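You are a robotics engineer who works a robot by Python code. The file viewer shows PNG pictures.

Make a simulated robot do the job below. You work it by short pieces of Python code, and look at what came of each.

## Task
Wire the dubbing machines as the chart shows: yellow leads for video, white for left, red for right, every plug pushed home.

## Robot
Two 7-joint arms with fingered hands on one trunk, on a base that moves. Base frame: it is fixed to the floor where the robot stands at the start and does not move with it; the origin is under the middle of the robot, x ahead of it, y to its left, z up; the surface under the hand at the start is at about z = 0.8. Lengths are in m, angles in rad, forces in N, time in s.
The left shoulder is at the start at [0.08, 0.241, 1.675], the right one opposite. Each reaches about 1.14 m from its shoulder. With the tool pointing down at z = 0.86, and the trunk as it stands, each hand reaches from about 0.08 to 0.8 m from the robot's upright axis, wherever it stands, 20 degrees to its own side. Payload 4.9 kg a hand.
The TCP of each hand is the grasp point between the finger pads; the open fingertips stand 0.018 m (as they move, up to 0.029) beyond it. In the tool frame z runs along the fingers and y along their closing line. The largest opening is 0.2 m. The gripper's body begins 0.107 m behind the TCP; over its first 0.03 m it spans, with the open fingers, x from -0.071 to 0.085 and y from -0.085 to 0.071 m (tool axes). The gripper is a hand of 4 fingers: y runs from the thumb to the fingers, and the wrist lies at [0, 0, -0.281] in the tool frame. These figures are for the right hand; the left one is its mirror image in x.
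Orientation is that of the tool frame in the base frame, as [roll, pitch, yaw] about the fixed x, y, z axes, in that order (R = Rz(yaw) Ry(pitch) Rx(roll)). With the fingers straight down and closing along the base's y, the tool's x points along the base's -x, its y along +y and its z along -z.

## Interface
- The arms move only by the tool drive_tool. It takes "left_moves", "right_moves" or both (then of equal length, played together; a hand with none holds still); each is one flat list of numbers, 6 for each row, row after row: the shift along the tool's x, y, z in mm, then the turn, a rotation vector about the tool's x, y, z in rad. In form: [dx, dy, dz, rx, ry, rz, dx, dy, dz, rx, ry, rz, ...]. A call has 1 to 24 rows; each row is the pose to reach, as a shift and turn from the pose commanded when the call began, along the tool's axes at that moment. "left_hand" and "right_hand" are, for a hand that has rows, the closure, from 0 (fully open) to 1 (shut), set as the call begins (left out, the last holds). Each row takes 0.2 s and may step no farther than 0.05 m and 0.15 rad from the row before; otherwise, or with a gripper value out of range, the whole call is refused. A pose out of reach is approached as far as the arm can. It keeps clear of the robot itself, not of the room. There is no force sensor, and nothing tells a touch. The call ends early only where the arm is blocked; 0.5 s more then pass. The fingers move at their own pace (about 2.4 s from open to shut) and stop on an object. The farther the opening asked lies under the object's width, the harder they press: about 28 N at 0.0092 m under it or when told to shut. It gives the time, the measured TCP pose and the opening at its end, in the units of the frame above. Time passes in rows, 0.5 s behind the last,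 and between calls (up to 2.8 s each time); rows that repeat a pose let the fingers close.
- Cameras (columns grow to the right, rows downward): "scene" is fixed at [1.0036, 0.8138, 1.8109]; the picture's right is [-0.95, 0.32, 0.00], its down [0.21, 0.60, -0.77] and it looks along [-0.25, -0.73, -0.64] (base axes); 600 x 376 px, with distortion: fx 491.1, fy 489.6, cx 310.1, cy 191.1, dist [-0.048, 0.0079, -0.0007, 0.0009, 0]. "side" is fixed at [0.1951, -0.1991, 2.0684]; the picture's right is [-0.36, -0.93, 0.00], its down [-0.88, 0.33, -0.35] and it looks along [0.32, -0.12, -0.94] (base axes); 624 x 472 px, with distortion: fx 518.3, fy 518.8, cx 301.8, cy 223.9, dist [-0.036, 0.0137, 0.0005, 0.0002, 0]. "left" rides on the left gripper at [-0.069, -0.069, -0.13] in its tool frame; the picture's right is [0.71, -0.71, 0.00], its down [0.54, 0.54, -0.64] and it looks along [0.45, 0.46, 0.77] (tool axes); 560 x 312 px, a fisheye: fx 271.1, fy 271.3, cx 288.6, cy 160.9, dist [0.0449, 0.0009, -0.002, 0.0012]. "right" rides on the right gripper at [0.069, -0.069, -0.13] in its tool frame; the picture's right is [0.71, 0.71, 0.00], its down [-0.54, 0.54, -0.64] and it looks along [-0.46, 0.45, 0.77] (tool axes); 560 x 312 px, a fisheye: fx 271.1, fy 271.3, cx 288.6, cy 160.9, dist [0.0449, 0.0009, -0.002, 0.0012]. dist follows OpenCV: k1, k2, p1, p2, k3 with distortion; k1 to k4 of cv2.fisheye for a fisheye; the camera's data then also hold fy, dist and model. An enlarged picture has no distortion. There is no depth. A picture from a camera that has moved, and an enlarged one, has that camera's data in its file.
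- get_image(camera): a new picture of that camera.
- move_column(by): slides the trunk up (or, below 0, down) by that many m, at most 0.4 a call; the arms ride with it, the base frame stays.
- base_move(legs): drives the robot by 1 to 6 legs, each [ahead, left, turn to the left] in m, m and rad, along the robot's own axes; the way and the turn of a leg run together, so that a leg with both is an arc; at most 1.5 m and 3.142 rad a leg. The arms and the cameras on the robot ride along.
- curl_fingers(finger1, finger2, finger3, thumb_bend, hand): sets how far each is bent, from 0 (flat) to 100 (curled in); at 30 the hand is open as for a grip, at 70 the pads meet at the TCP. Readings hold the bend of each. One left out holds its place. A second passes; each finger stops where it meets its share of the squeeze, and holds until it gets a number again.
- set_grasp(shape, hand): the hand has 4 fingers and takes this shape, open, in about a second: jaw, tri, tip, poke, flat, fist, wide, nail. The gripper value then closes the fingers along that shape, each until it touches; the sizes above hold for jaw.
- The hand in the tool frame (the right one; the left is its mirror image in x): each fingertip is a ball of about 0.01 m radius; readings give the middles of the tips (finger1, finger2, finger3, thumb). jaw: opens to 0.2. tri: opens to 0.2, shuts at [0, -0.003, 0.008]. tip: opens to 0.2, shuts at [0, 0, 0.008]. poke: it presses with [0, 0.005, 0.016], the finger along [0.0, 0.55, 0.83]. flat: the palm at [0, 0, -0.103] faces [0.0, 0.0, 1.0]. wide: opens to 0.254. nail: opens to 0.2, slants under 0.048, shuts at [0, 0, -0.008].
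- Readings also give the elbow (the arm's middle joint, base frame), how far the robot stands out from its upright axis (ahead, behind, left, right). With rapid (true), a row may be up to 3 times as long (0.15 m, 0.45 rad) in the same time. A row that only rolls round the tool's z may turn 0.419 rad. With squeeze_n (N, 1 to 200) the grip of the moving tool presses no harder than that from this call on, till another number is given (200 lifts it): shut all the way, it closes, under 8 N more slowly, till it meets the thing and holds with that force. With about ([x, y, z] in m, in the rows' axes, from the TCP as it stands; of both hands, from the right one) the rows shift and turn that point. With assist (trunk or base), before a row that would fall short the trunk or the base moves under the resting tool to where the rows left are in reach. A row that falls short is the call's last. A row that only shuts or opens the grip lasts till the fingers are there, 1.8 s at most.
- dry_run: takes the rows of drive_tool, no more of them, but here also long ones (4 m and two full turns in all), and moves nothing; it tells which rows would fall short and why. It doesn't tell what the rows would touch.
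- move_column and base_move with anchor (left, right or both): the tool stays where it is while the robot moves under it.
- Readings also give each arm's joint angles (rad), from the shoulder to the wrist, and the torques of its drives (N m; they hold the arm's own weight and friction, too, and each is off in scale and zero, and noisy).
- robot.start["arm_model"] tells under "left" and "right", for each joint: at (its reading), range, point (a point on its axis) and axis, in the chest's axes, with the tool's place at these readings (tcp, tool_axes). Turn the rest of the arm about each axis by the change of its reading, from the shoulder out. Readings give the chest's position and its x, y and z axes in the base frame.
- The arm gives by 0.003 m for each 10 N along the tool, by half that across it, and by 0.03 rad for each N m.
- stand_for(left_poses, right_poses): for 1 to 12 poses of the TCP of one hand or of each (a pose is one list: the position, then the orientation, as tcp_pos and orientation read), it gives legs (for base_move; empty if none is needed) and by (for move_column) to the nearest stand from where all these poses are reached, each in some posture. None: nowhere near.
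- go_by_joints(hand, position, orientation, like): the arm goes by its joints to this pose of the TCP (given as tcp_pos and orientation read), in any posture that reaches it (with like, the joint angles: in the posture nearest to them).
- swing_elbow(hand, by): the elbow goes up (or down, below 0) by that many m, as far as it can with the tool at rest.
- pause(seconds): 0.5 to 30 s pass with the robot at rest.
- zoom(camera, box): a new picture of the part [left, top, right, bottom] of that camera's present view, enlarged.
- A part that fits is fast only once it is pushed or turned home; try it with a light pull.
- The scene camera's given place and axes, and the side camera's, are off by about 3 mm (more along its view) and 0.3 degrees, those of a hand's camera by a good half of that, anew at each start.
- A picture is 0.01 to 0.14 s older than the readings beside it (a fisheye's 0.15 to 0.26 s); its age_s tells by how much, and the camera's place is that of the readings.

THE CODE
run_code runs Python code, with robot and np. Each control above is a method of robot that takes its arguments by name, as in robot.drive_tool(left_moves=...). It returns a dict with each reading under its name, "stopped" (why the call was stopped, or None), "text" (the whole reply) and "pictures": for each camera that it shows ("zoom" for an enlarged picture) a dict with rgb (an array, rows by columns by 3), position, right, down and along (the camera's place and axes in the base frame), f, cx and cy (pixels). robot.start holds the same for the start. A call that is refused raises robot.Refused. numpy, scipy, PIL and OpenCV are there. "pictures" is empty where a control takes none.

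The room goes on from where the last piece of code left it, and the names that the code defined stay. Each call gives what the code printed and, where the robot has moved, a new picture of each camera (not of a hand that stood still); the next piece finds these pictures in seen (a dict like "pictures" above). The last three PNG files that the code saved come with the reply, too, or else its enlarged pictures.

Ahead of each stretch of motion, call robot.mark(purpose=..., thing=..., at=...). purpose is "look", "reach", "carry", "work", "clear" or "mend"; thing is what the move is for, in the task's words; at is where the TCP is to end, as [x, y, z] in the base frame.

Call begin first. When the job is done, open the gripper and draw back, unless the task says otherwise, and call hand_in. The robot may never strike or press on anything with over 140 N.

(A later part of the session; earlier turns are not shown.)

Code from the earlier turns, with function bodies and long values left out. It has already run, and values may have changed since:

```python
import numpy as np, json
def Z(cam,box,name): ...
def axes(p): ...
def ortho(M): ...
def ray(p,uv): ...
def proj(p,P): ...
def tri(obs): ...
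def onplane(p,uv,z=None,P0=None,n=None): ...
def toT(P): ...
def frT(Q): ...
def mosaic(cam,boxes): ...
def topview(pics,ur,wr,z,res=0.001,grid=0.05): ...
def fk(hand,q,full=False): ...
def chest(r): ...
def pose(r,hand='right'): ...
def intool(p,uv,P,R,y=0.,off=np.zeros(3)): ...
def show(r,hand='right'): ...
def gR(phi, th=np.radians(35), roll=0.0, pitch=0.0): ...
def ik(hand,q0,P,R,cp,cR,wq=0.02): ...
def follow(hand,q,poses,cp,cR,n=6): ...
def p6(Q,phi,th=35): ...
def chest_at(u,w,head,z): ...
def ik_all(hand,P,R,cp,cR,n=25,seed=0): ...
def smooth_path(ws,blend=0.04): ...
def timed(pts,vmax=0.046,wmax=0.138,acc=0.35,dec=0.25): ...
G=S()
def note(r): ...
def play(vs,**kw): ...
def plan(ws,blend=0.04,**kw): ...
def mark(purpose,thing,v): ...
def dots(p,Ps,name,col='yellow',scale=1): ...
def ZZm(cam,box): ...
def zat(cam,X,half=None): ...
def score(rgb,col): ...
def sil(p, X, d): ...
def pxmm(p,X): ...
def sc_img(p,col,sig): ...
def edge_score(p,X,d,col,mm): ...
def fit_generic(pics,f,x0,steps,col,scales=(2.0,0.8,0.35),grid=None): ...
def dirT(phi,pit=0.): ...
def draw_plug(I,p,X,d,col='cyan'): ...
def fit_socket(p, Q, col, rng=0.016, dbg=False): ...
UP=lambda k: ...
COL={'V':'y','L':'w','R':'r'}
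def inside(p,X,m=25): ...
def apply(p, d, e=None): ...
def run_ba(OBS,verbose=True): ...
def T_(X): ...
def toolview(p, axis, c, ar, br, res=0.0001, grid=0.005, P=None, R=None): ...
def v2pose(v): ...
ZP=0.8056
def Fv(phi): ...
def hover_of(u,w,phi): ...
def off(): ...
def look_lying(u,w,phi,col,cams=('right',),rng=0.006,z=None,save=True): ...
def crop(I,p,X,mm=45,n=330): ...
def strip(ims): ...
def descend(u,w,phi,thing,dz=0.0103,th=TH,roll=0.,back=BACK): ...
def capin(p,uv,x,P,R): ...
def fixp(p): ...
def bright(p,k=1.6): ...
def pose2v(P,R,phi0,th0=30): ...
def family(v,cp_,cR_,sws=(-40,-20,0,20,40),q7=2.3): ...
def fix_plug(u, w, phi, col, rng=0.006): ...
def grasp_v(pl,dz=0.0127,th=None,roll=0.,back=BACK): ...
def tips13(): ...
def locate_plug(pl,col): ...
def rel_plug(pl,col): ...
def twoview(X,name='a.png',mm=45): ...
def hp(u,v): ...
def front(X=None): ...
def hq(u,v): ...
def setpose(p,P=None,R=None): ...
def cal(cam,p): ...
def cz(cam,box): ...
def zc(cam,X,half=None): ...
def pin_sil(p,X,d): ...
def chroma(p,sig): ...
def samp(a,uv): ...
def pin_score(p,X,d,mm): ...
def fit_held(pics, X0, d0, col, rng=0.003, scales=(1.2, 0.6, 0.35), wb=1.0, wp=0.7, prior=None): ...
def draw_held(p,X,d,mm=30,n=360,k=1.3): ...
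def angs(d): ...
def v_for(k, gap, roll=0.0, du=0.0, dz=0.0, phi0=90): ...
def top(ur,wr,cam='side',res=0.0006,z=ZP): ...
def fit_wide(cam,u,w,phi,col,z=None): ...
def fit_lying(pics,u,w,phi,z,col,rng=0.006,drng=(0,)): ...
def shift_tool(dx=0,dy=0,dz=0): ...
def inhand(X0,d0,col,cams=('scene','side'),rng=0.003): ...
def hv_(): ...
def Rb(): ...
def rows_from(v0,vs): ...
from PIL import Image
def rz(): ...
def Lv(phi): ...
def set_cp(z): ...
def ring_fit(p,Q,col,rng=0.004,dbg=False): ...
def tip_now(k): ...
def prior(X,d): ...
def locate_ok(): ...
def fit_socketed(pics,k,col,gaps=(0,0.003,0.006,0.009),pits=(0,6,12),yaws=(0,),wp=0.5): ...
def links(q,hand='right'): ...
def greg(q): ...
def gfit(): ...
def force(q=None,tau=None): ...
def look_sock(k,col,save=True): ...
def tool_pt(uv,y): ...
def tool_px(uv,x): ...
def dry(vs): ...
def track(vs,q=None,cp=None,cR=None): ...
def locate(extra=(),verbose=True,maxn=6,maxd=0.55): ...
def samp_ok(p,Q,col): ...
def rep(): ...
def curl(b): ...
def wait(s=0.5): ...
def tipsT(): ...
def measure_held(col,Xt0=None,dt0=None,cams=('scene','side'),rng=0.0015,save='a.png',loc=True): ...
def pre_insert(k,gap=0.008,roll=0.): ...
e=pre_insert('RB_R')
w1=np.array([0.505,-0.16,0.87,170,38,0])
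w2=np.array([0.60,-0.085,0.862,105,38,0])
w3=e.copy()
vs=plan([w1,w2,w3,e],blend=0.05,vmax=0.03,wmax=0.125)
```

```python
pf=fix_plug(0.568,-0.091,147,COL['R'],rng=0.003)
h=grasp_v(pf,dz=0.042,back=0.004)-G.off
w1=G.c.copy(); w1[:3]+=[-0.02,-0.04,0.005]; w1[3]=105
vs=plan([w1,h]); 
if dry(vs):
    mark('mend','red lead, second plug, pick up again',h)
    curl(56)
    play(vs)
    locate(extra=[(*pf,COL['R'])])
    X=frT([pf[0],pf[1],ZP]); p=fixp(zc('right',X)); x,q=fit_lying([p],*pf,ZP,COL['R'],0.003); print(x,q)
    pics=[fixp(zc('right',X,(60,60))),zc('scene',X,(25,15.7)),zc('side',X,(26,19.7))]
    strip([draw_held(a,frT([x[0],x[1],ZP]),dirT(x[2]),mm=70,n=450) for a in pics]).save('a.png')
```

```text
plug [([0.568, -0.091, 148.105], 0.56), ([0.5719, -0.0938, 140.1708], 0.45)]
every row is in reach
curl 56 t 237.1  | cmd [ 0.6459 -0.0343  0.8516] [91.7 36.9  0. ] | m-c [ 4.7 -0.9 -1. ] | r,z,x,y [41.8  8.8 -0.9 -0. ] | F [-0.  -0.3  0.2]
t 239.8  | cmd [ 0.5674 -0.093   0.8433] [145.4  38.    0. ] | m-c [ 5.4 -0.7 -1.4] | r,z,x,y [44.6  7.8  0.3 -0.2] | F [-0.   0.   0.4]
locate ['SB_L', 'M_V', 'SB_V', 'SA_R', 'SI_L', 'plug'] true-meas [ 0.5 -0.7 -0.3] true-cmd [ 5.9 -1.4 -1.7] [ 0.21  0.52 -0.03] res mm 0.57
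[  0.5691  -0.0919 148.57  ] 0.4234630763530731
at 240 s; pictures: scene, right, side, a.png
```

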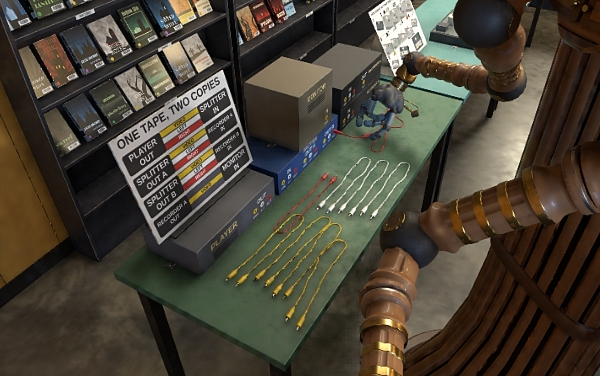

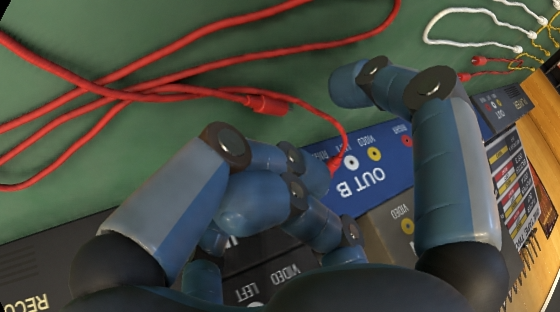

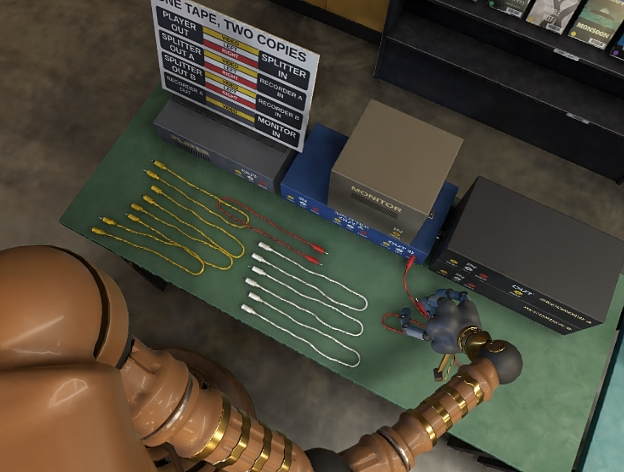

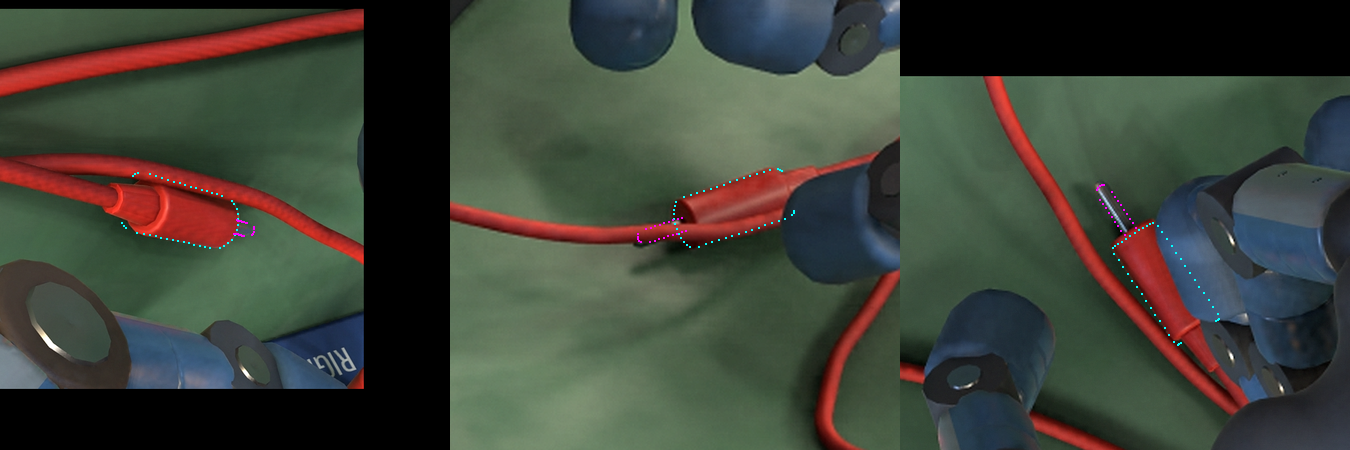

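```python
pics=[fixp(zc('right',X,(30,30))),zc('scene',X,(20,12.5)),zc('side',X,(20,15))]
Xh,dh,q=fit_held([pics[0],pics[2]],frT([0.5685,-0.0913,ZP+0.001]),dirT(148,-4),COL['R'],rng=0.0015)
print(toT(Xh),angs(dh),q)
strip([draw_held(a,Xh,dh,mm=45,n=450) for a in pics]).save('a.png')
ims=[]
for z in (0.802,0.808,0.814):
    ims.append([topview([a],(0.53,0.62),(-0.13,-0.06),z,res=0.0002,grid=0.01) for a in (fixp(zc('right',X,(60,60))),pics[2])])
I=Image.new('RGB',(ims[0][0].width*3,ims[0][0].height*2))
for i,(a,b) in enumerate(ims): I.paste(a,(i*a.width,0));I.paste(b,(i*a.width,a.height))
I.save('b.png')
```

```text
[ 0.5682 -0.091   0.8053] [147.7  -2. ] [(np.float32(0.45), np.float32(0.22)), (np.float32(0.42), np.float32(0.37))]
at 240 s; pictures: a.png, b.png
```

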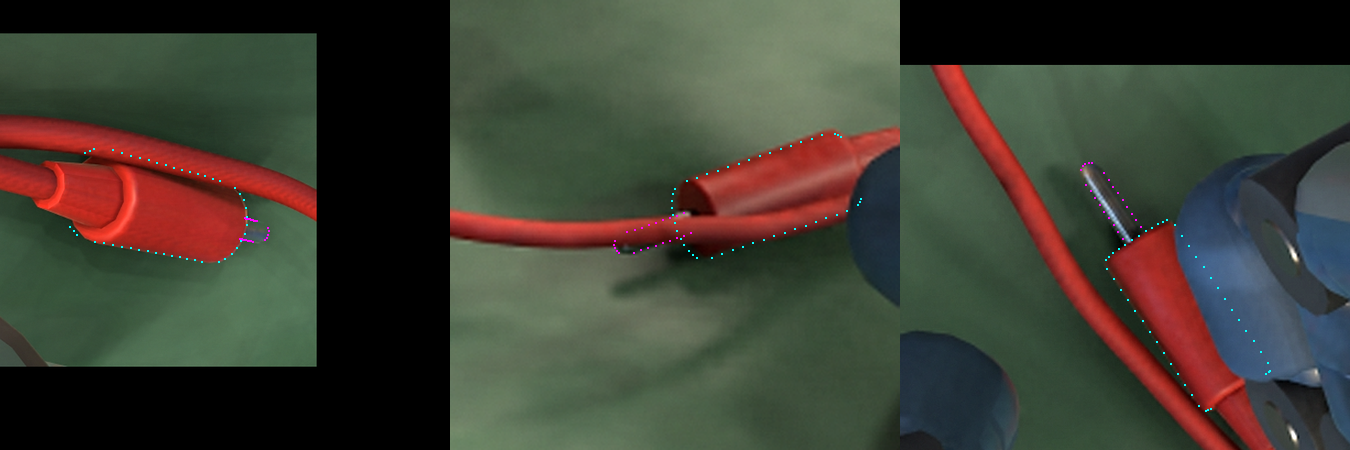

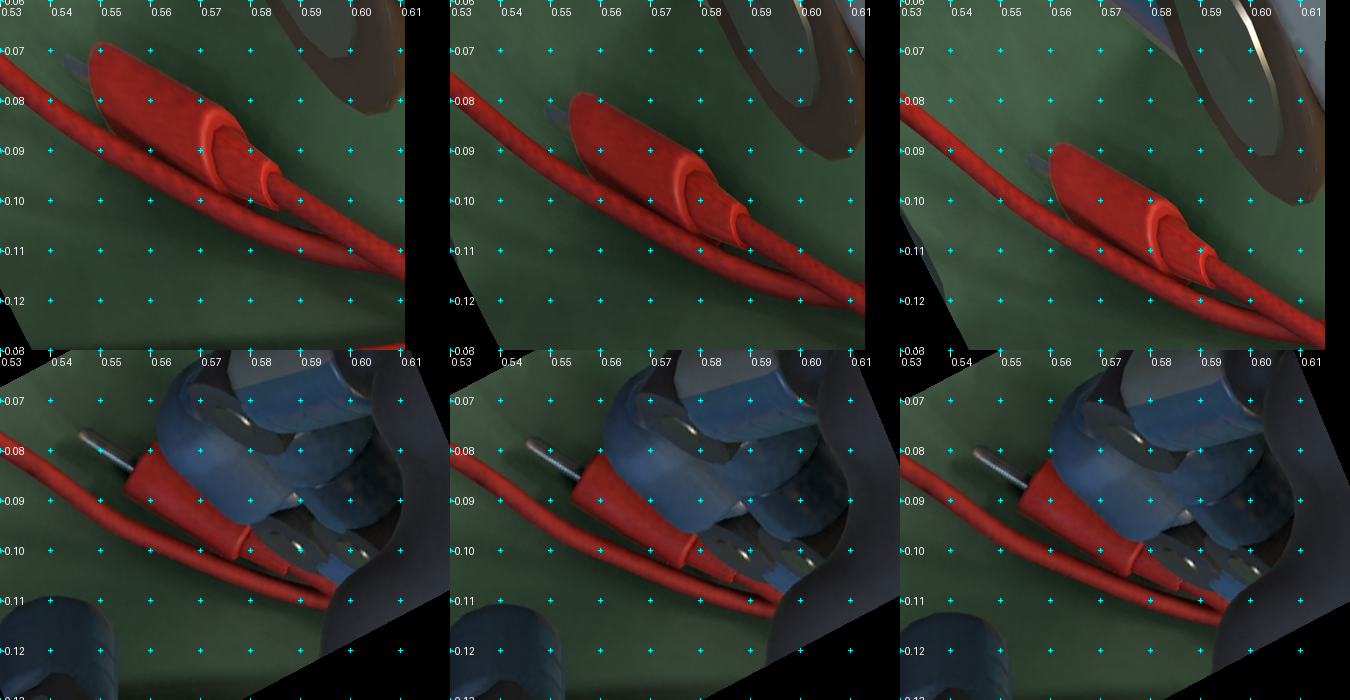

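```python
pf=np.array([0.5682,-0.091,147.7])
G.off=G.t-G.c
tg=grasp_v(pf,dz=0.0108,back=0.002); cmd=tg-G.off
def latv(v,l,dz=0.): 
    v=v.copy(); v[:3]+=Lv(v[3])*l; v[2]+=dz; return v
mark('mend','red lead, second plug, pick up again',latv(cmd,-0.007))
curl(100)
low=latv(cmd,-0.0025,0.0115)
play(plan([low],vmax=0.012),squeeze_n=1)
curl(30)
play([latv(cmd,-0.003,0.003),latv(cmd,-0.0045,0.0005),latv(cmd,-0.007,0)])
locate()
pics=[fixp(zc('right',X,(30,30))),zc('scene',X,(20,12.5)),zc('side',X,(20,15))]
print(tipsT())
strip([draw_held(a,Xh,dh,mm=45,n=450) for a in pics]).save('a.png')
```

```text
curl 100 t 241.1  | cmd [ 0.5674 -0.093   0.8433] [145.4  38.    0. ] | m-c [ 5.5 -0.7 -1.4] | r,z,x,y [ 7.  -8.1 -0.9  0.2] | F [ 0.1 -0.1  0.5]
t 242.6  | cmd [ 0.5653 -0.0886  0.8236] [147.5  37.5   0. ] | m-c [ 5.3 -0.9 -0.1] | r,z,x,y [ 8.5 -6.1 -0.9  0.3] | F [0.2 0.1 0.8]
curl 30 t 244.0  | cmd [ 0.5653 -0.0886  0.8236] [147.5  37.5   0. ] | m-c [ 5.6 -1.   0.3] | r,z,x,y [12.3 -4.1 -1.   0. ] | F [ 0.2  0.  -0.6]
t 245.4  | cmd [ 0.5678 -0.0848  0.8121] [147.5  37.5   0. ] | m-c [ 5.1 -2.6  2. ] | r,z,x,y [16.5 -3.3 -0.2  1.2] | F [ 1.4  2.3 -6.5]
locate ['SB_L', 'SB_V', 'SI_R', 'SI_L', 'SI_V'] true-meas [ 0.7  0.3 -0.4] true-cmd [ 5.8 -2.3  1.5] [0.3  0.06 0.13] res mm 0.16
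[array([ 0.5627, -0.0995,  0.013 ]), array([ 0.5802, -0.0715,  0.0122])]
at 245 s; pictures: scene, right, side, a.png
```

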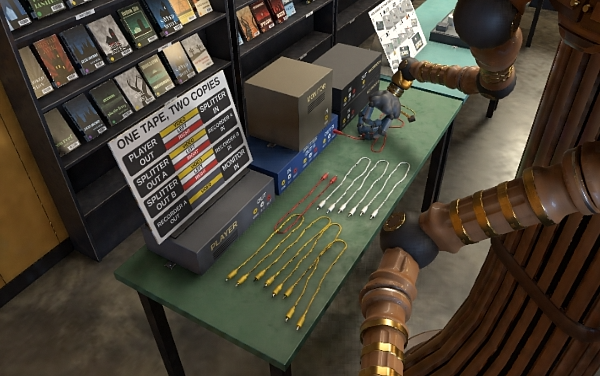

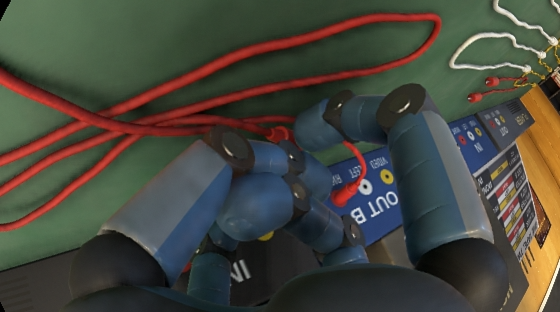

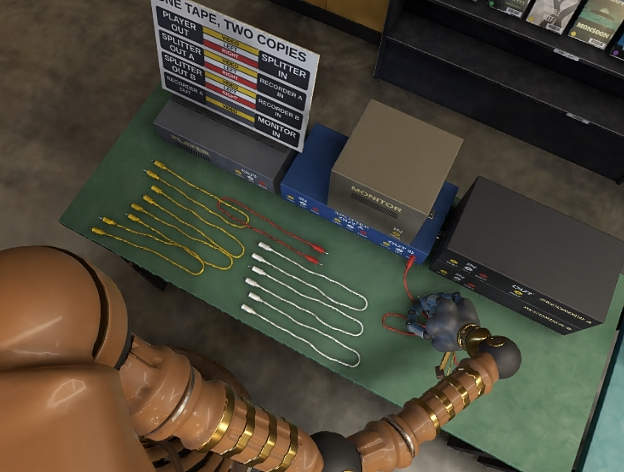

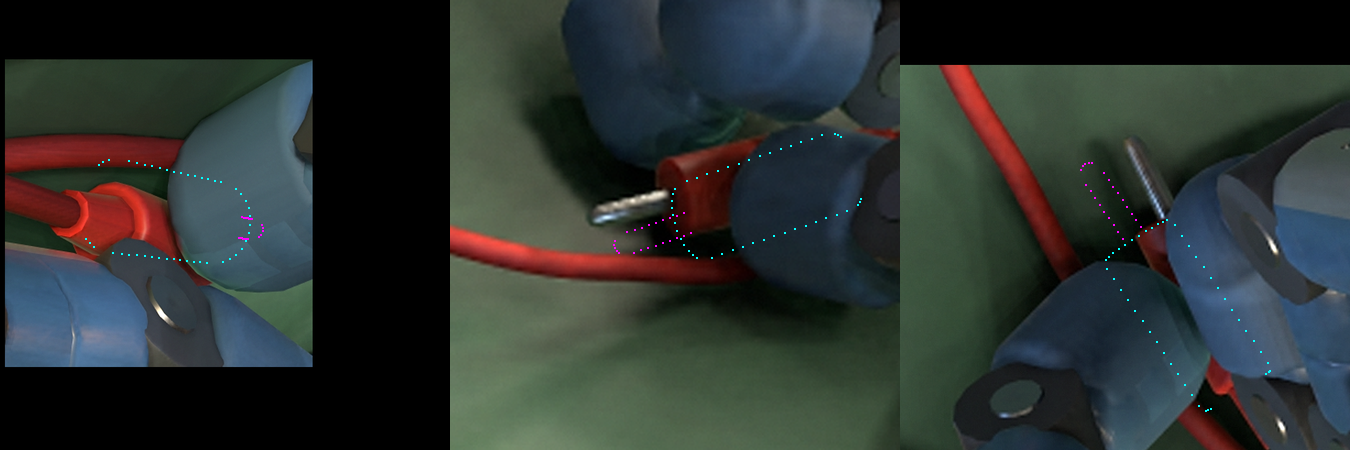

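```python
Xh,dh,q=fit_held(pics,frT([0.5715,-0.0855,ZP]),dirT(146,0),COL['R'],rng=0.0015)
print(toT(Xh),angs(dh),q); a,b=tipsT(); m=(a+b)/2; lat=(m-toT(Xh))@Lv(147); print('lateral',lat*1000,'along',(m-toT(Xh))@Fv(147)*1000)
G.Xt=G.tR.T@(Xh-G.tP); G.dt=G.tR.T@dh
v=latv(G.c,0.0015-np.clip(lat,-0.002,0.002),0.0018)
play([v],squeeze_n=200)
curl(100)
im=[hv_()]
if rz()[0]>0.0115: curl(100)
im.append(hv_())
v=G.c.copy(); v[2]+=0.007
play([(G.c+v)/2,v])
im.append(hv_())
strip(im).save('b.png')
Xh,dh,pics=measure_held(COL['R'],[0,-0.003,0.006],rng=0.003)
```

```text
[ 0.5702 -0.0872  0.8065] [139.8  -3.4] [(np.float32(0.18), np.float32(-0.02)), (np.float32(0.1), np.float32(0.35)), (np.float32(0.15), np.float32(0.36))]
lateral -2.103255693506409 along -0.18531065607510622
t 246.1  | cmd [ 0.5659 -0.0877  0.8139] [147.5  37.5   0. ] | m-c [ 6.3 -1.3  4.2] | r,z,x,y [27.4  1.6  1.1  0.8] | F [  0.4   0.1 -10.7]
curl 100 t 247.8  | cmd [ 0.5659 -0.0877  0.8139] [147.5  37.5   0. ] | m-c [ 4.8 -1.4 -1.3] | r,z,x,y [12.8 -6.4 -1.6  1.6] | F [ 0.4 -0.7 -1.5]
curl 100 t 249.5  | cmd [ 0.5659 -0.0877  0.8139] [147.5  37.5   0. ] | m-c [ 6.7 -1.5  1.5] | r,z,x,y [11.4 -2.7 -1.9  1. ] | F [-0.7  1.3 -5.2]
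t 250.4  | cmd [ 0.5659 -0.0877  0.8209] [147.5  37.5   0. ] | m-c [ 5.8 -1.4 -1.2] | r,z,x,y [11.4 -2.  -1.   0. ] | F [-0.   0.  -0.1]
locate ['SB_L', 'SB_V', 'SI_R', 'SI_L', 'SI_V'] true-meas [ 0.1 -0.  -0.3] true-cmd [ 5.8 -1.4 -1.5] [ 0.24 -0.   -0.05] res mm 0.1
plug [ 0.5678 -0.0846  0.8073] [149.3   1. ] tool [-1.8 -2.8  7. ] [0.028 0.804 0.594] ahead of balls 3.1 below 8.9 [(0.19, -0.0), (-0.01, 0.4), (0.01, 0.35)]
at 250 s; pictures: scene, right, side, b.png, a.png
```

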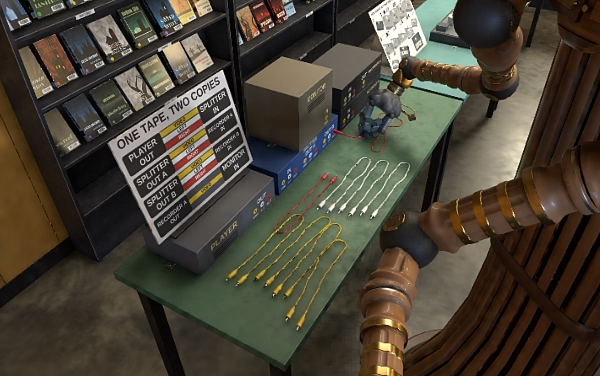

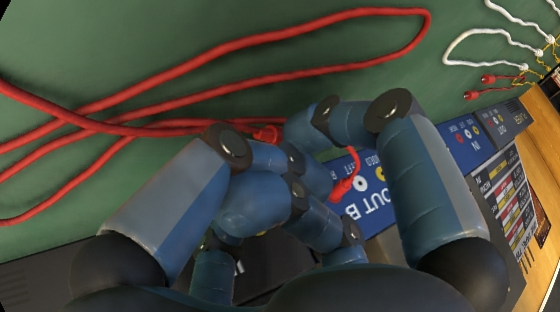

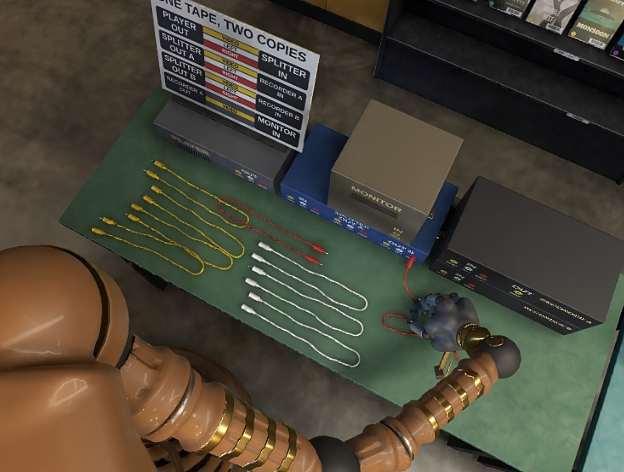

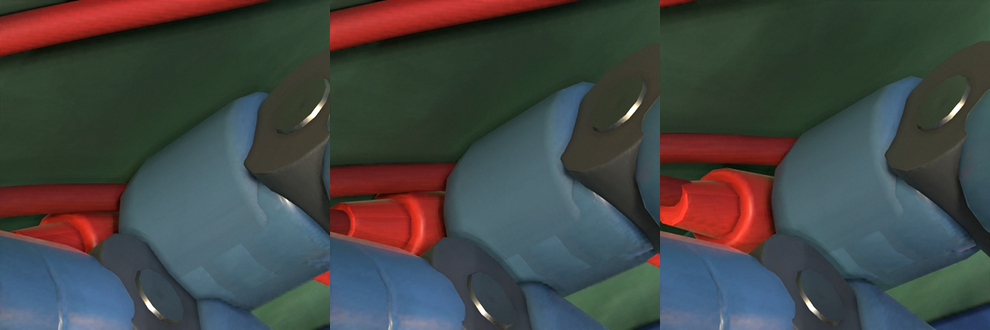

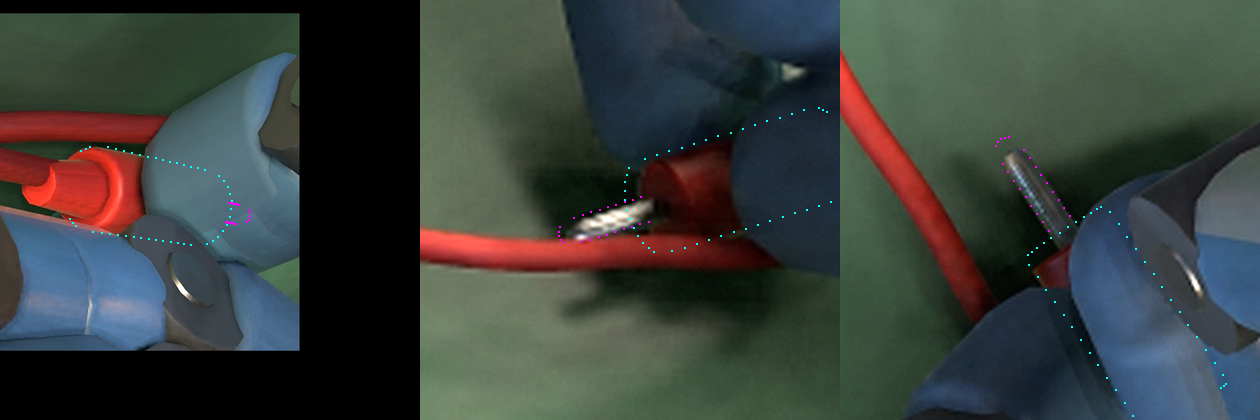

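```python
v=G.c.copy(); v[2]+=0.025
mark('carry','red lead, second plug',v)
play(plan([v],vmax=0.01))
Xh,dh,pics=measure_held(COL['R'],G.Xt-G.dt*0.0015,rng=0.0015)
```

```text
t 252.1  | cmd [ 0.5659 -0.0877  0.8459] [147.5  37.5   0. ] | m-c [ 4.7 -0.8 -1.4] | r,z,x,y [10.7  0.4 -2.2 -0.4] | F [ 0.  -0.2  0.9]
locate ['SB_L', 'SB_V', 'SA_V', 'SI_R', 'SI_L'] true-meas [ 0.6 -0.2 -0.6] true-cmd [ 5.3 -1.  -2. ] [ 0.28 -0.   -0.05] res mm 0.17
plug [ 0.5676 -0.0851  0.8293] [147.1   1.3] tool [-1.2 -4.9  8.6] [-0.011  0.807  0.59 ] ahead of balls 0.8 below 9.5 [(0.29, 0.0), (0.09, 0.48), (0.06, 0.49)]
at 252 s; pictures: scene, right, side, a.png
```

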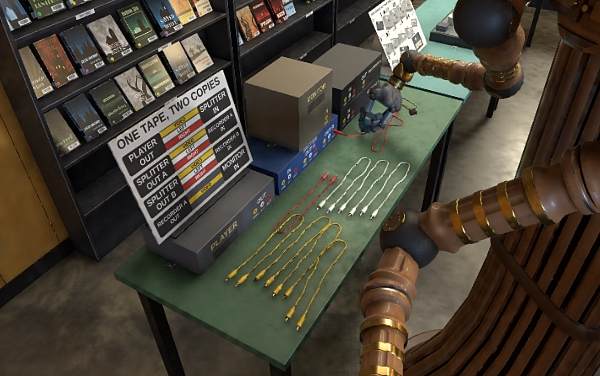

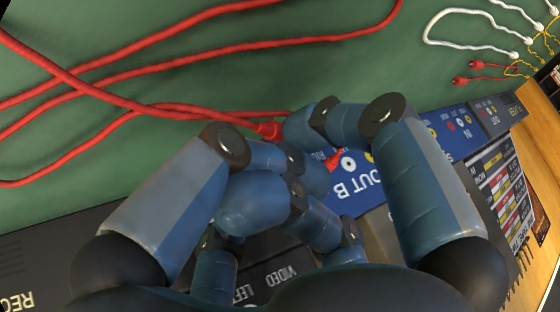

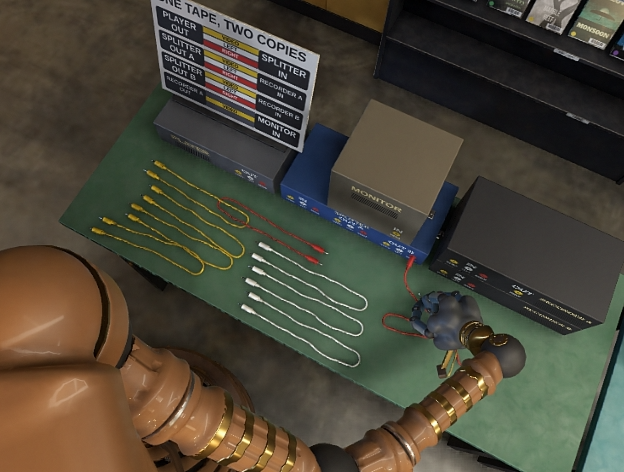

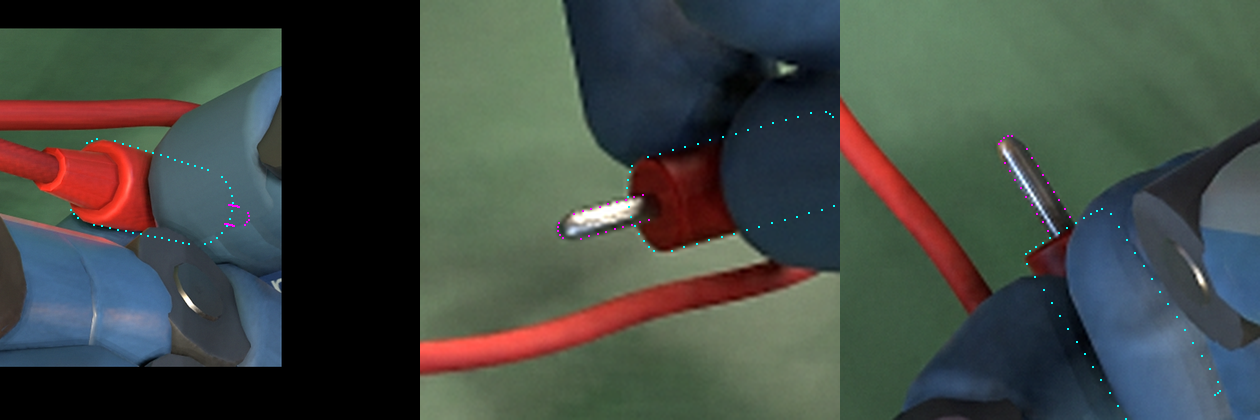

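```python
G.off=np.array([0.0054,-0.001,-0.0018,0,0,0])
e=pre_insert('RB_R',0.007)
w2=np.array([0.615,-0.068,0.85,108,37.5,0]); w3=e.copy(); w3[1]-=0.01
vs=plan([w2,w3,e],blend=0.04,vmax=0.022,wmax=0.12); print(len(vs),e)
mark('carry','red lead, second plug, to recorder B IN right',e)
play(vs)
Xh,dh,pics=measure_held(COL['R'],cams=('scene',))
tip_now('RB_R')
```

```text
12 [ 0.6442 -0.0326  0.852  90.6497 36.177   0.    ]
t 254.9  | cmd [ 0.6442 -0.0326  0.852 ] [90.6 36.2  0. ] | m-c [ 4.6 -1.  -1.3] | r,z,x,y [ 8.1 -1.4 -1.7 -0.1] | F [ 0.4  0.2 -0.2]
locate ['RA_V', 'RA_R', 'RB_V', 'RB_L', 'RO_V'] true-meas [ 1.3  0.  -0.3] true-cmd [ 5.9 -1.  -1.6] [0.03 0.24 0.16] res mm 0.27
plug [ 0.6514 -0.0308  0.8405] [91.9 -6.4] tool [-1.4 -3.7  3.7] [0.021 0.734 0.679] ahead of balls 0.7 below 6.2 [(0.0, 0.04), (0.0, 0.06)]
tip-socket mm [-0.2 -9.   2. ] [91.9 -6.4]
at 255 s; pictures: scene, right, side, a.png
```

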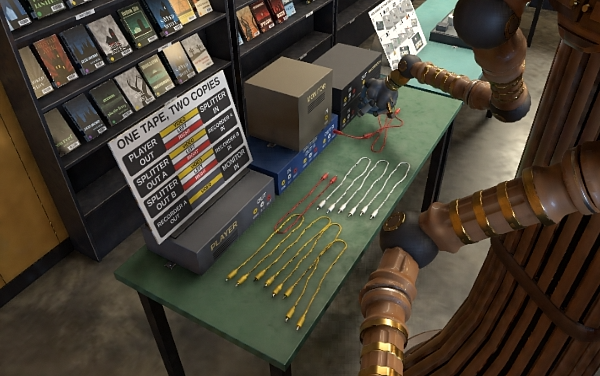

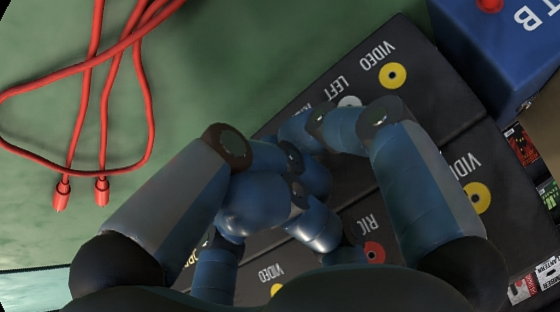

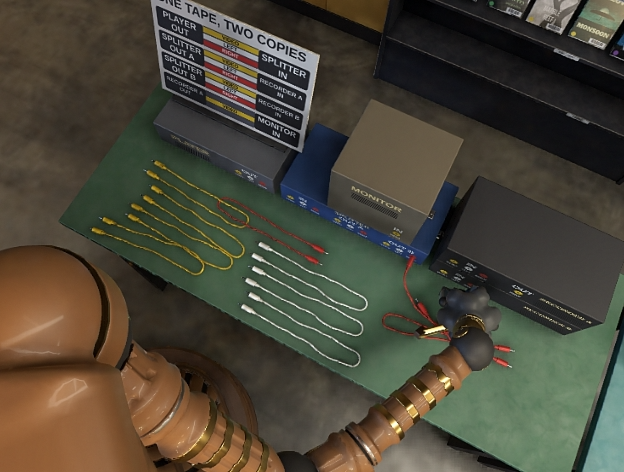

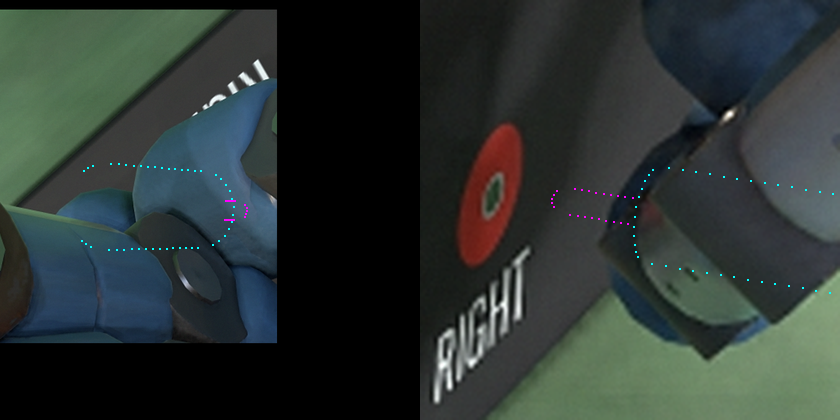

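```python
strip([top((0.5,0.72),(-0.2,0.0),'side',res=0.0004),top((0.5,0.72),(-0.2,0.0),'scene',res=0.0004)]).save('a.png')
```

```text
at 255 s; pictures: a.png
```

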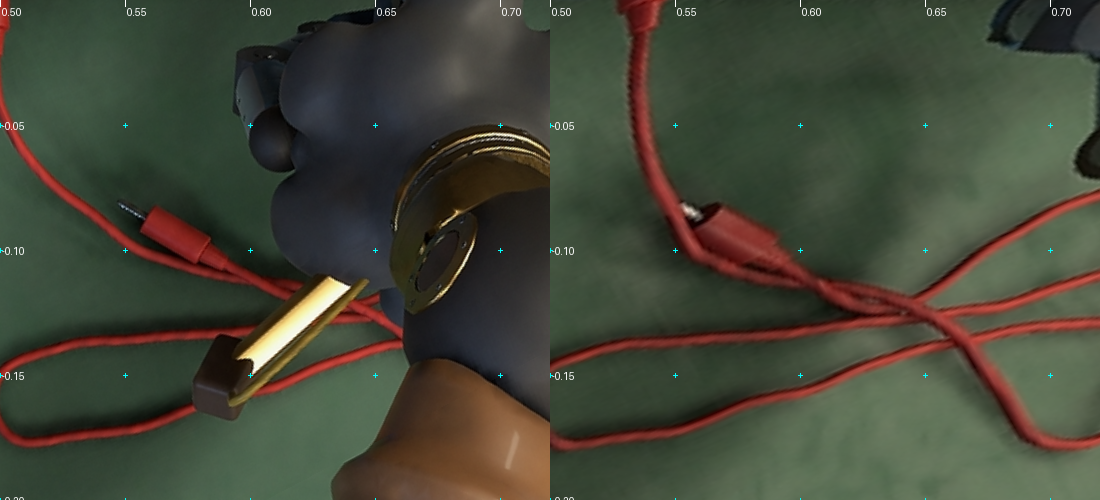

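```python
pf=np.array([0.570,-0.094,148.])
h=grasp_v(pf,dz=0.042,back=0.004)-G.off
w1=G.c.copy(); w1[:3]+=[-0.02,-0.045,0.005]; w1[3]=102
vs=plan([w1,h]); 
mark('mend','red lead, second plug, pick up again',h)
curl(48)
play(vs)
def measure_lying(pl,col,save='a.png'):
    locate(); X=frT([pl[0],pl[1],ZP])
    pics=[fixp(zc('right',X,(30,30))),zc('scene',X,(20,12.5)),zc('side',X,(20,15))]
    fits=[fit_lying([p],*pl,ZP,col,0.004) for p in pics]
    print([(np.round(x,4).tolist(),round(float(q),2)) for x,q in fits])
    x=fits[0][0]
    if save: strip([draw_held(a,frT([x[0],x[1],ZP]),dirT(x[2]),mm=45,n=420) for a in pics]).save(save)
    return x,fits,pics
x,fits,pics=measure_lying(pf,COL['R'])
Xh,dh,q=fit_held([pics[0],pics[2]],frT([0.570,-0.094,ZP]),dirT(148,-2),COL['R'],rng=0.0015)
print(toT(Xh),angs(dh),q)
strip([draw_held(a,Xh,dh,mm=45,n=420) for a in pics]).save('a.png')
```

```text
curl 48 t 256.2  | cmd [ 0.6442 -0.0326  0.852 ] [90.6 36.2  0. ] | m-c [ 4.4 -1.  -1.5] | r,z,x,y [39.7  6.8 -1.4  0.2] | F [ 0.1 -0.2  0.2]
t 258.8  | cmd [ 0.568  -0.0951  0.8434] [148.  38.   0.] | m-c [ 4.4 -1.4 -0.7] | r,z,x,y [65.   7.8 -0.6  0.2] | F [-0.  -0.2  0.5]
locate ['SB_L', 'M_V', 'SB_V', 'SA_R', 'SA_L', 'SA_V'] true-meas [ 1.1  0.7 -1.1] true-cmd [ 5.5 -0.6 -1.8] [-0.21  0.17 -0.13] res mm 0.27
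[([0.57, -0.0924, 150.7846], 0.6), ([0.5708, -0.1003, 156.1312], 0.25), ([0.5671, -0.0987, 145.7334], 0.27)]
[ 0.5702 -0.0941  0.8071] [148.6  -3.2] [(np.float32(0.5), np.float32(0.27)), (np.float32(0.45), np.float32(0.21))]
at 259 s; pictures: scene, right, side, a.png
```

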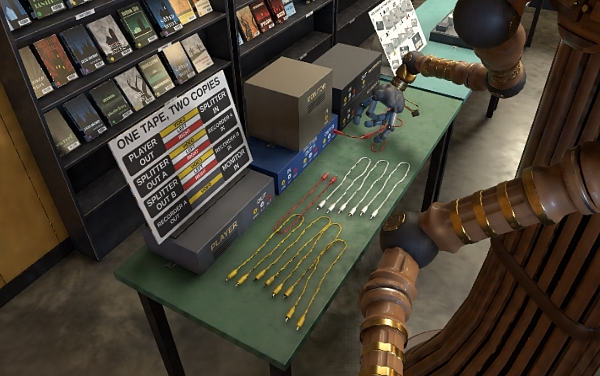

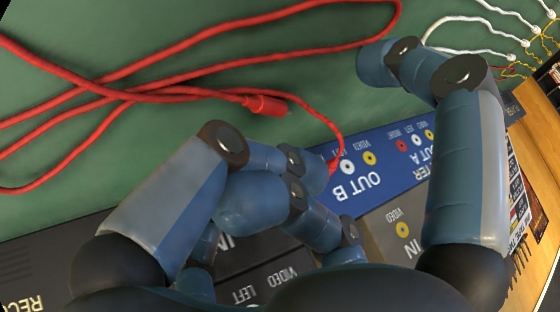

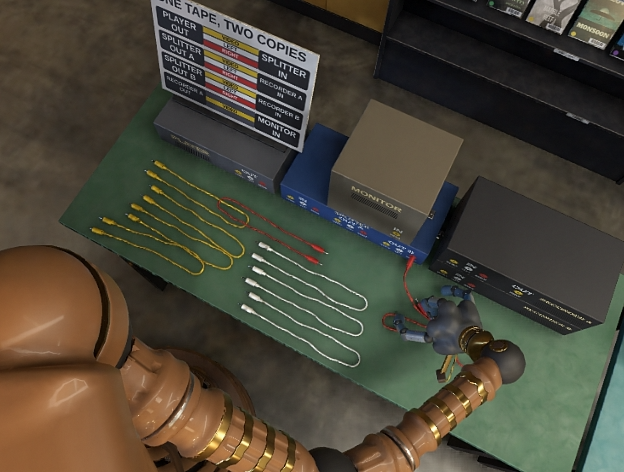

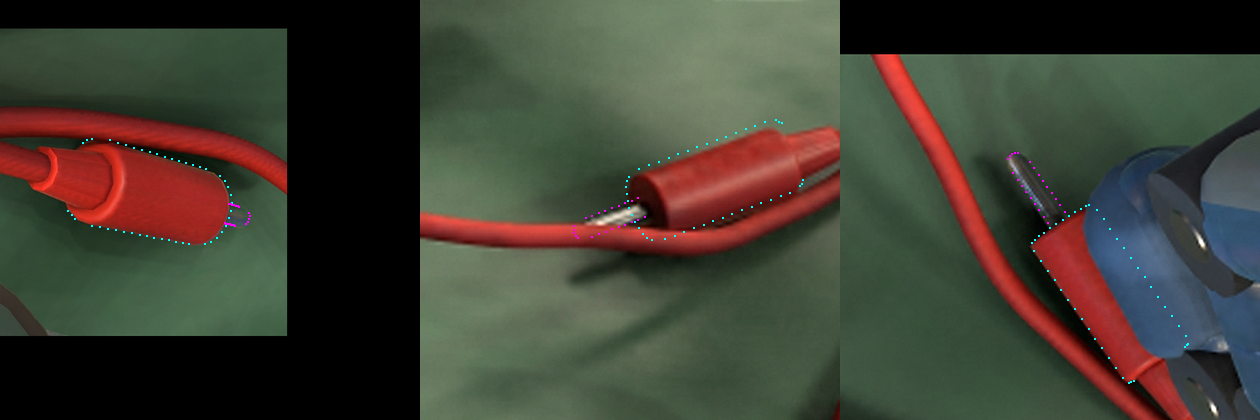

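```python
pf=np.array([0.5702,-0.0941,148.6])
G.off=G.t-G.c
cmd=grasp_v(pf,dz=0.0146,back=0.003)-G.off
def nud(l,dz):
    v=latv(cmd,l,dz); v[3]+=np.degrees(l/0.055); return v
mark('mend','red lead, second plug, pick up again',nud(-0.013,0))
curl(100)
play(plan([latv(cmd,-0.002,0.0105)],vmax=0.012),squeeze_n=1)
curl(30)
play([latv(cmd,-0.003,0.001),nud(-0.008,0),nud(-0.013,0)])
curl(100)
v=G.c.copy(); v[2]-=0.002
play([v,v],squeeze_n=10)
Xh,dh,pics=measure_held(COL['R'],[0,-0.002,0.002],[0,0.788,0.616],rng=0.003)
print(tipsT())
```

```text
curl 100 t 260.1  | cmd [ 0.568  -0.0951  0.8434] [148.  38.   0.] | m-c [ 4.4 -1.2 -0.9] | r,z,x,y [23.  -2.4  0.1  0. ] | F [ 0.1 -0.1  0.5]
t 261.6  | cmd [ 0.5683 -0.0933  0.8265] [148.8  37.8   0.1] | m-c [ 4.6 -1.9  0.1] | r,z,x,y [12.4 -9.   0.1 -0.3] | F [ 0.6 -0.2  0.6]
curl 30 t 262.9  | cmd [ 0.5683 -0.0933  0.8265] [148.8  37.8   0.1] | m-c [ 5.1 -1.7  0.1] | r,z,x,y [17.  -5.8 -0.2 -0.4] | F [0.1 0.1 0.3]
t 264.0  | cmd [ 0.574  -0.0839  0.816 ] [135.3  37.8   0.1] | m-c [ 5.9 -0.8 -0.6] | r,z,x,y [22.4 -3.6  0.5 -0.2] | F [-0.4 -0.2 -0.4]
curl 100 t 265.3  | cmd [ 0.574  -0.0839  0.816 ] [135.3  37.8   0.1] | m-c [ 5.6 -1.  -0.7] | r,z,x,y [18.5 -5.2 -0.   0. ] | F [ 0.2 -0.1  0.5]
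t 266.2  | cmd [ 0.574  -0.0839  0.814 ] [135.3  37.8   0.1] | m-c [ 4.  -1.4 -0.3] | r,z,x,y [12.8 -9.4  0.7 -0.2] | F [ 0.  -0.1 -0.8]
locate ['RB_L', 'SB_L', 'SA_L', 'SA_V', 'SI_R', 'SI_L'] true-meas [ 1.2  0.1 -0.7] true-cmd [ 5.2 -1.3 -0.9] [ 0.18  0.02 -0.16] res mm 0.18
plug [ 0.5761 -0.0842  0.805 ] [136.7   1.7] tool [ 1.4 -2.7  2.1] [0.022 0.807 0.59 ] ahead of balls 4.7 below 10.9 [(0.02, 0.03), (0.06, 0.35), (0.03, 0.27)]
[array([ 0.5714, -0.0965,  0.0165]), array([ 0.5891, -0.0781,  0.0157])]
at 267 s; pictures: scene, right, side, a.png
```

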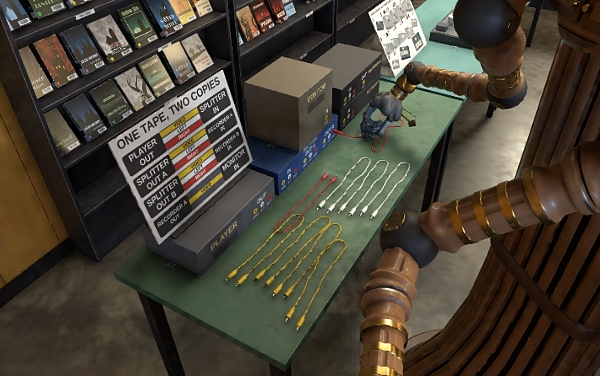

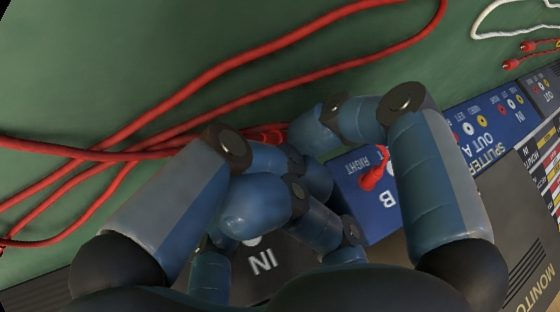

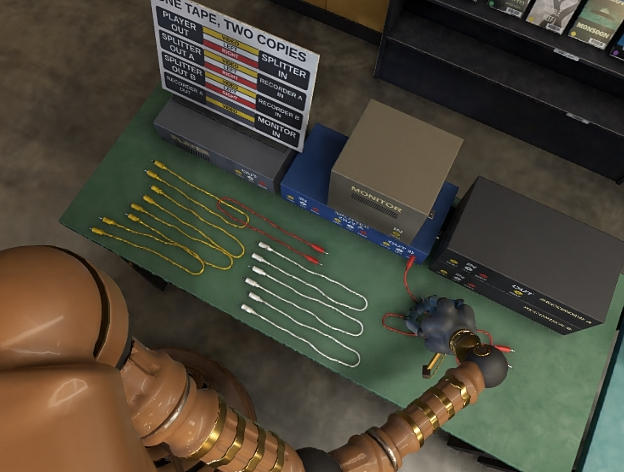

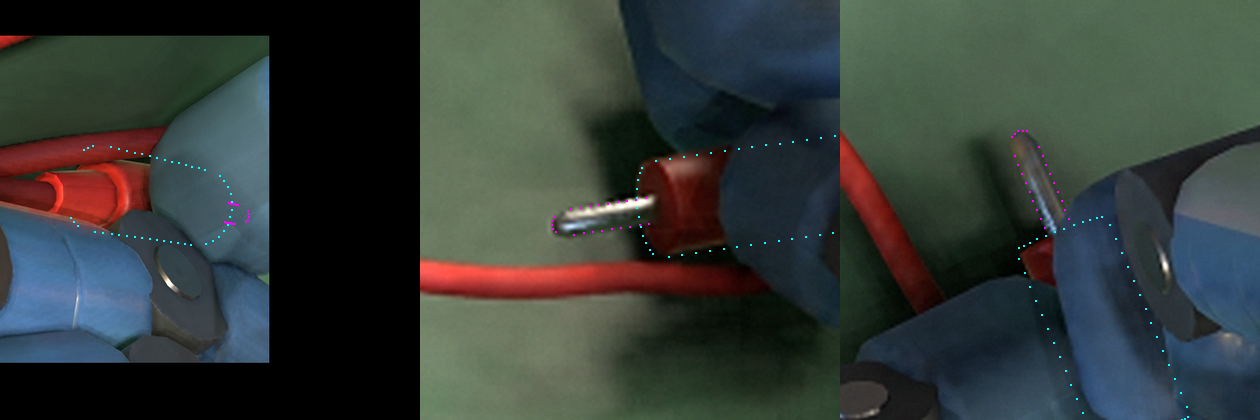

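```python
v=G.c.copy(); v[2]-=0.0025
play([v,v])
im=[hv_()]
v=G.c.copy(); v[2]+=0.03
mark('carry','red lead, second plug',v)
play(plan([v],vmax=0.008))
strip(im+[hv_()]).save('b.png')
Xh,dh,pics=measure_held(COL['R'],[0,-0.002,0.002],[0,0.788,0.616],rng=0.003)
```

```text
t 267.2  | cmd [ 0.574  -0.0839  0.8115] [135.3  37.8   0.1] | m-c [ 4.2 -1.  -1.1] | r,z,x,y [12.9 -9.   0.6  0.5] | F [ 0.1  0.2 -2. ]
t 269.9  | cmd [ 0.574  -0.0839  0.8415] [135.3  37.8   0.1] | m-c [ 4.2 -0.2 -0.6] | r,z,x,y [12.6 -9.3  0.9  0.2] | F [ 0.3 -0.3  0.5]
locate ['SB_L', 'SA_L', 'SA_V', 'SI_R', 'SI_L'] true-meas [ 1.1 -0.2 -0.7] true-cmd [ 5.2 -0.4 -1.3] [ 0.2  -0.06 -0.13] res mm 0.18
plug [ 0.5773 -0.0835  0.8348] [136.2   3.4] tool [ 0.7 -1.8 -0.6] [0.013 0.825 0.565] ahead of balls 3.4 below 8.2 [(0.12, 0.01), (0.11, 0.46), (0.03, 0.38)]
at 270 s; pictures: scene, right, side, b.png, a.png
```

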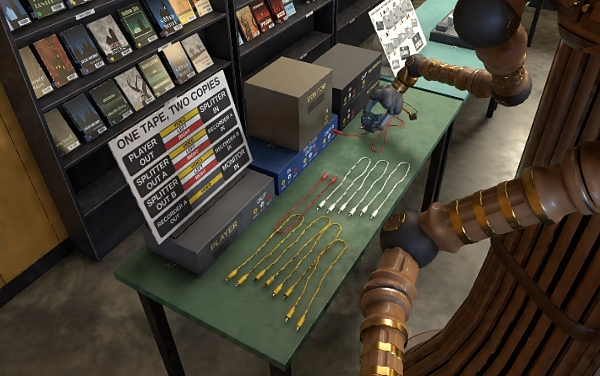

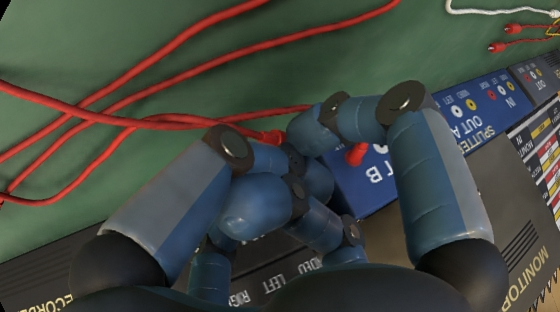

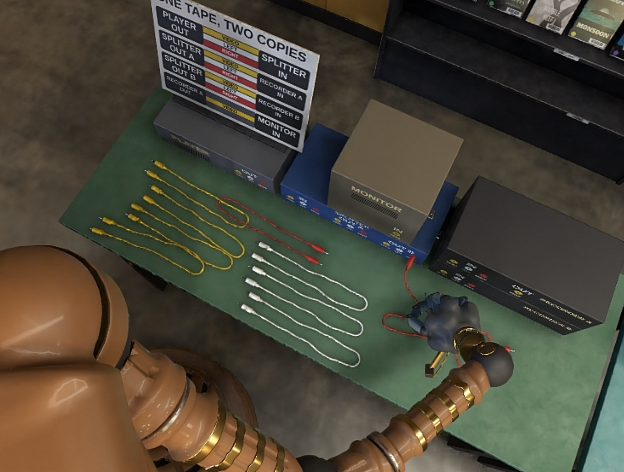

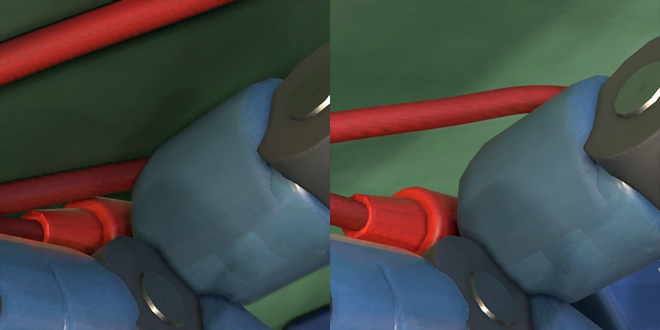

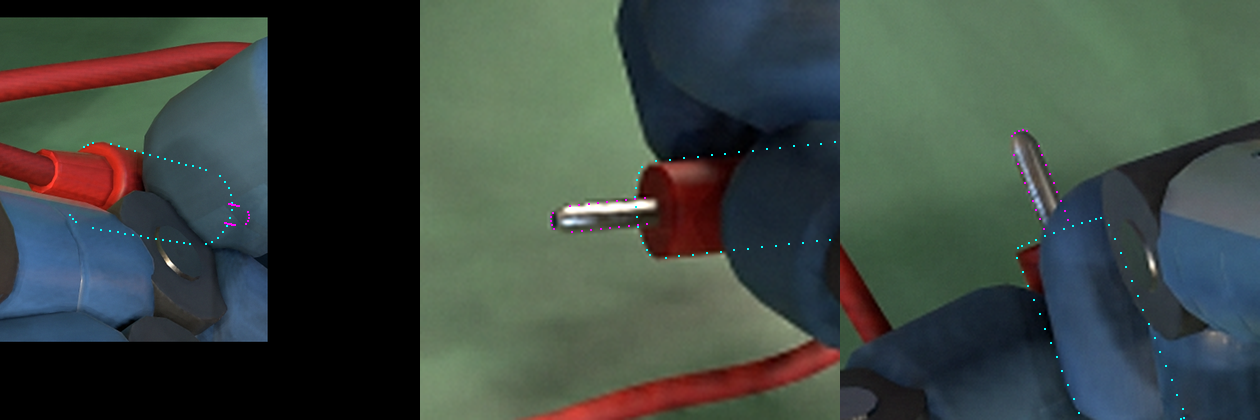

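```python
G.off=np.array([0.0055,-0.0008,-0.0016,0,0,0])
e=pre_insert('RB_R',0.007)
w2=np.array([0.62,-0.062,0.846,105,36,0]); w3=e.copy(); w3[1]-=0.008
vs=plan([w2,w3,e],blend=0.04,vmax=0.02,wmax=0.11); print(len(vs),e)
mark('carry','red lead, second plug, to recorder B IN right',e)
play(vs)
Xh,dh,pics=measure_held(COL['R'],cams=('scene',))
tip_now('RB_R')
```

```text
11 [ 0.6459 -0.0297  0.8426 89.2444 34.372   0.    ]
t 272.3  | cmd [ 0.6459 -0.0297  0.8426] [89.2 34.4  0. ] | m-c [ 4.8 -0.3 -0.3] | r,z,x,y [12.6 -9.3  0.9  0.2] | F [ 0.3 -0.   0.3]
locate ['RA_V', 'RB_V'] true-meas [ 0.1 -0.3  0.2] true-cmd [ 4.9 -0.6 -0.1] [ 0.01  0.33 -0.08] res mm 0.23
plug [ 0.6496 -0.0292  0.836 ] [89.1  0.8] tool [ 1.3 -2.8  0. ] [-0.003  0.83   0.558] ahead of balls 2.9 below 9.3 [(0.08, 0.07), (0.02, 0.02)]
tip-socket mm [-0.7 -7.3  0.8] [89.1  0.8]
at 273 s; pictures: scene, right, side, a.png
```

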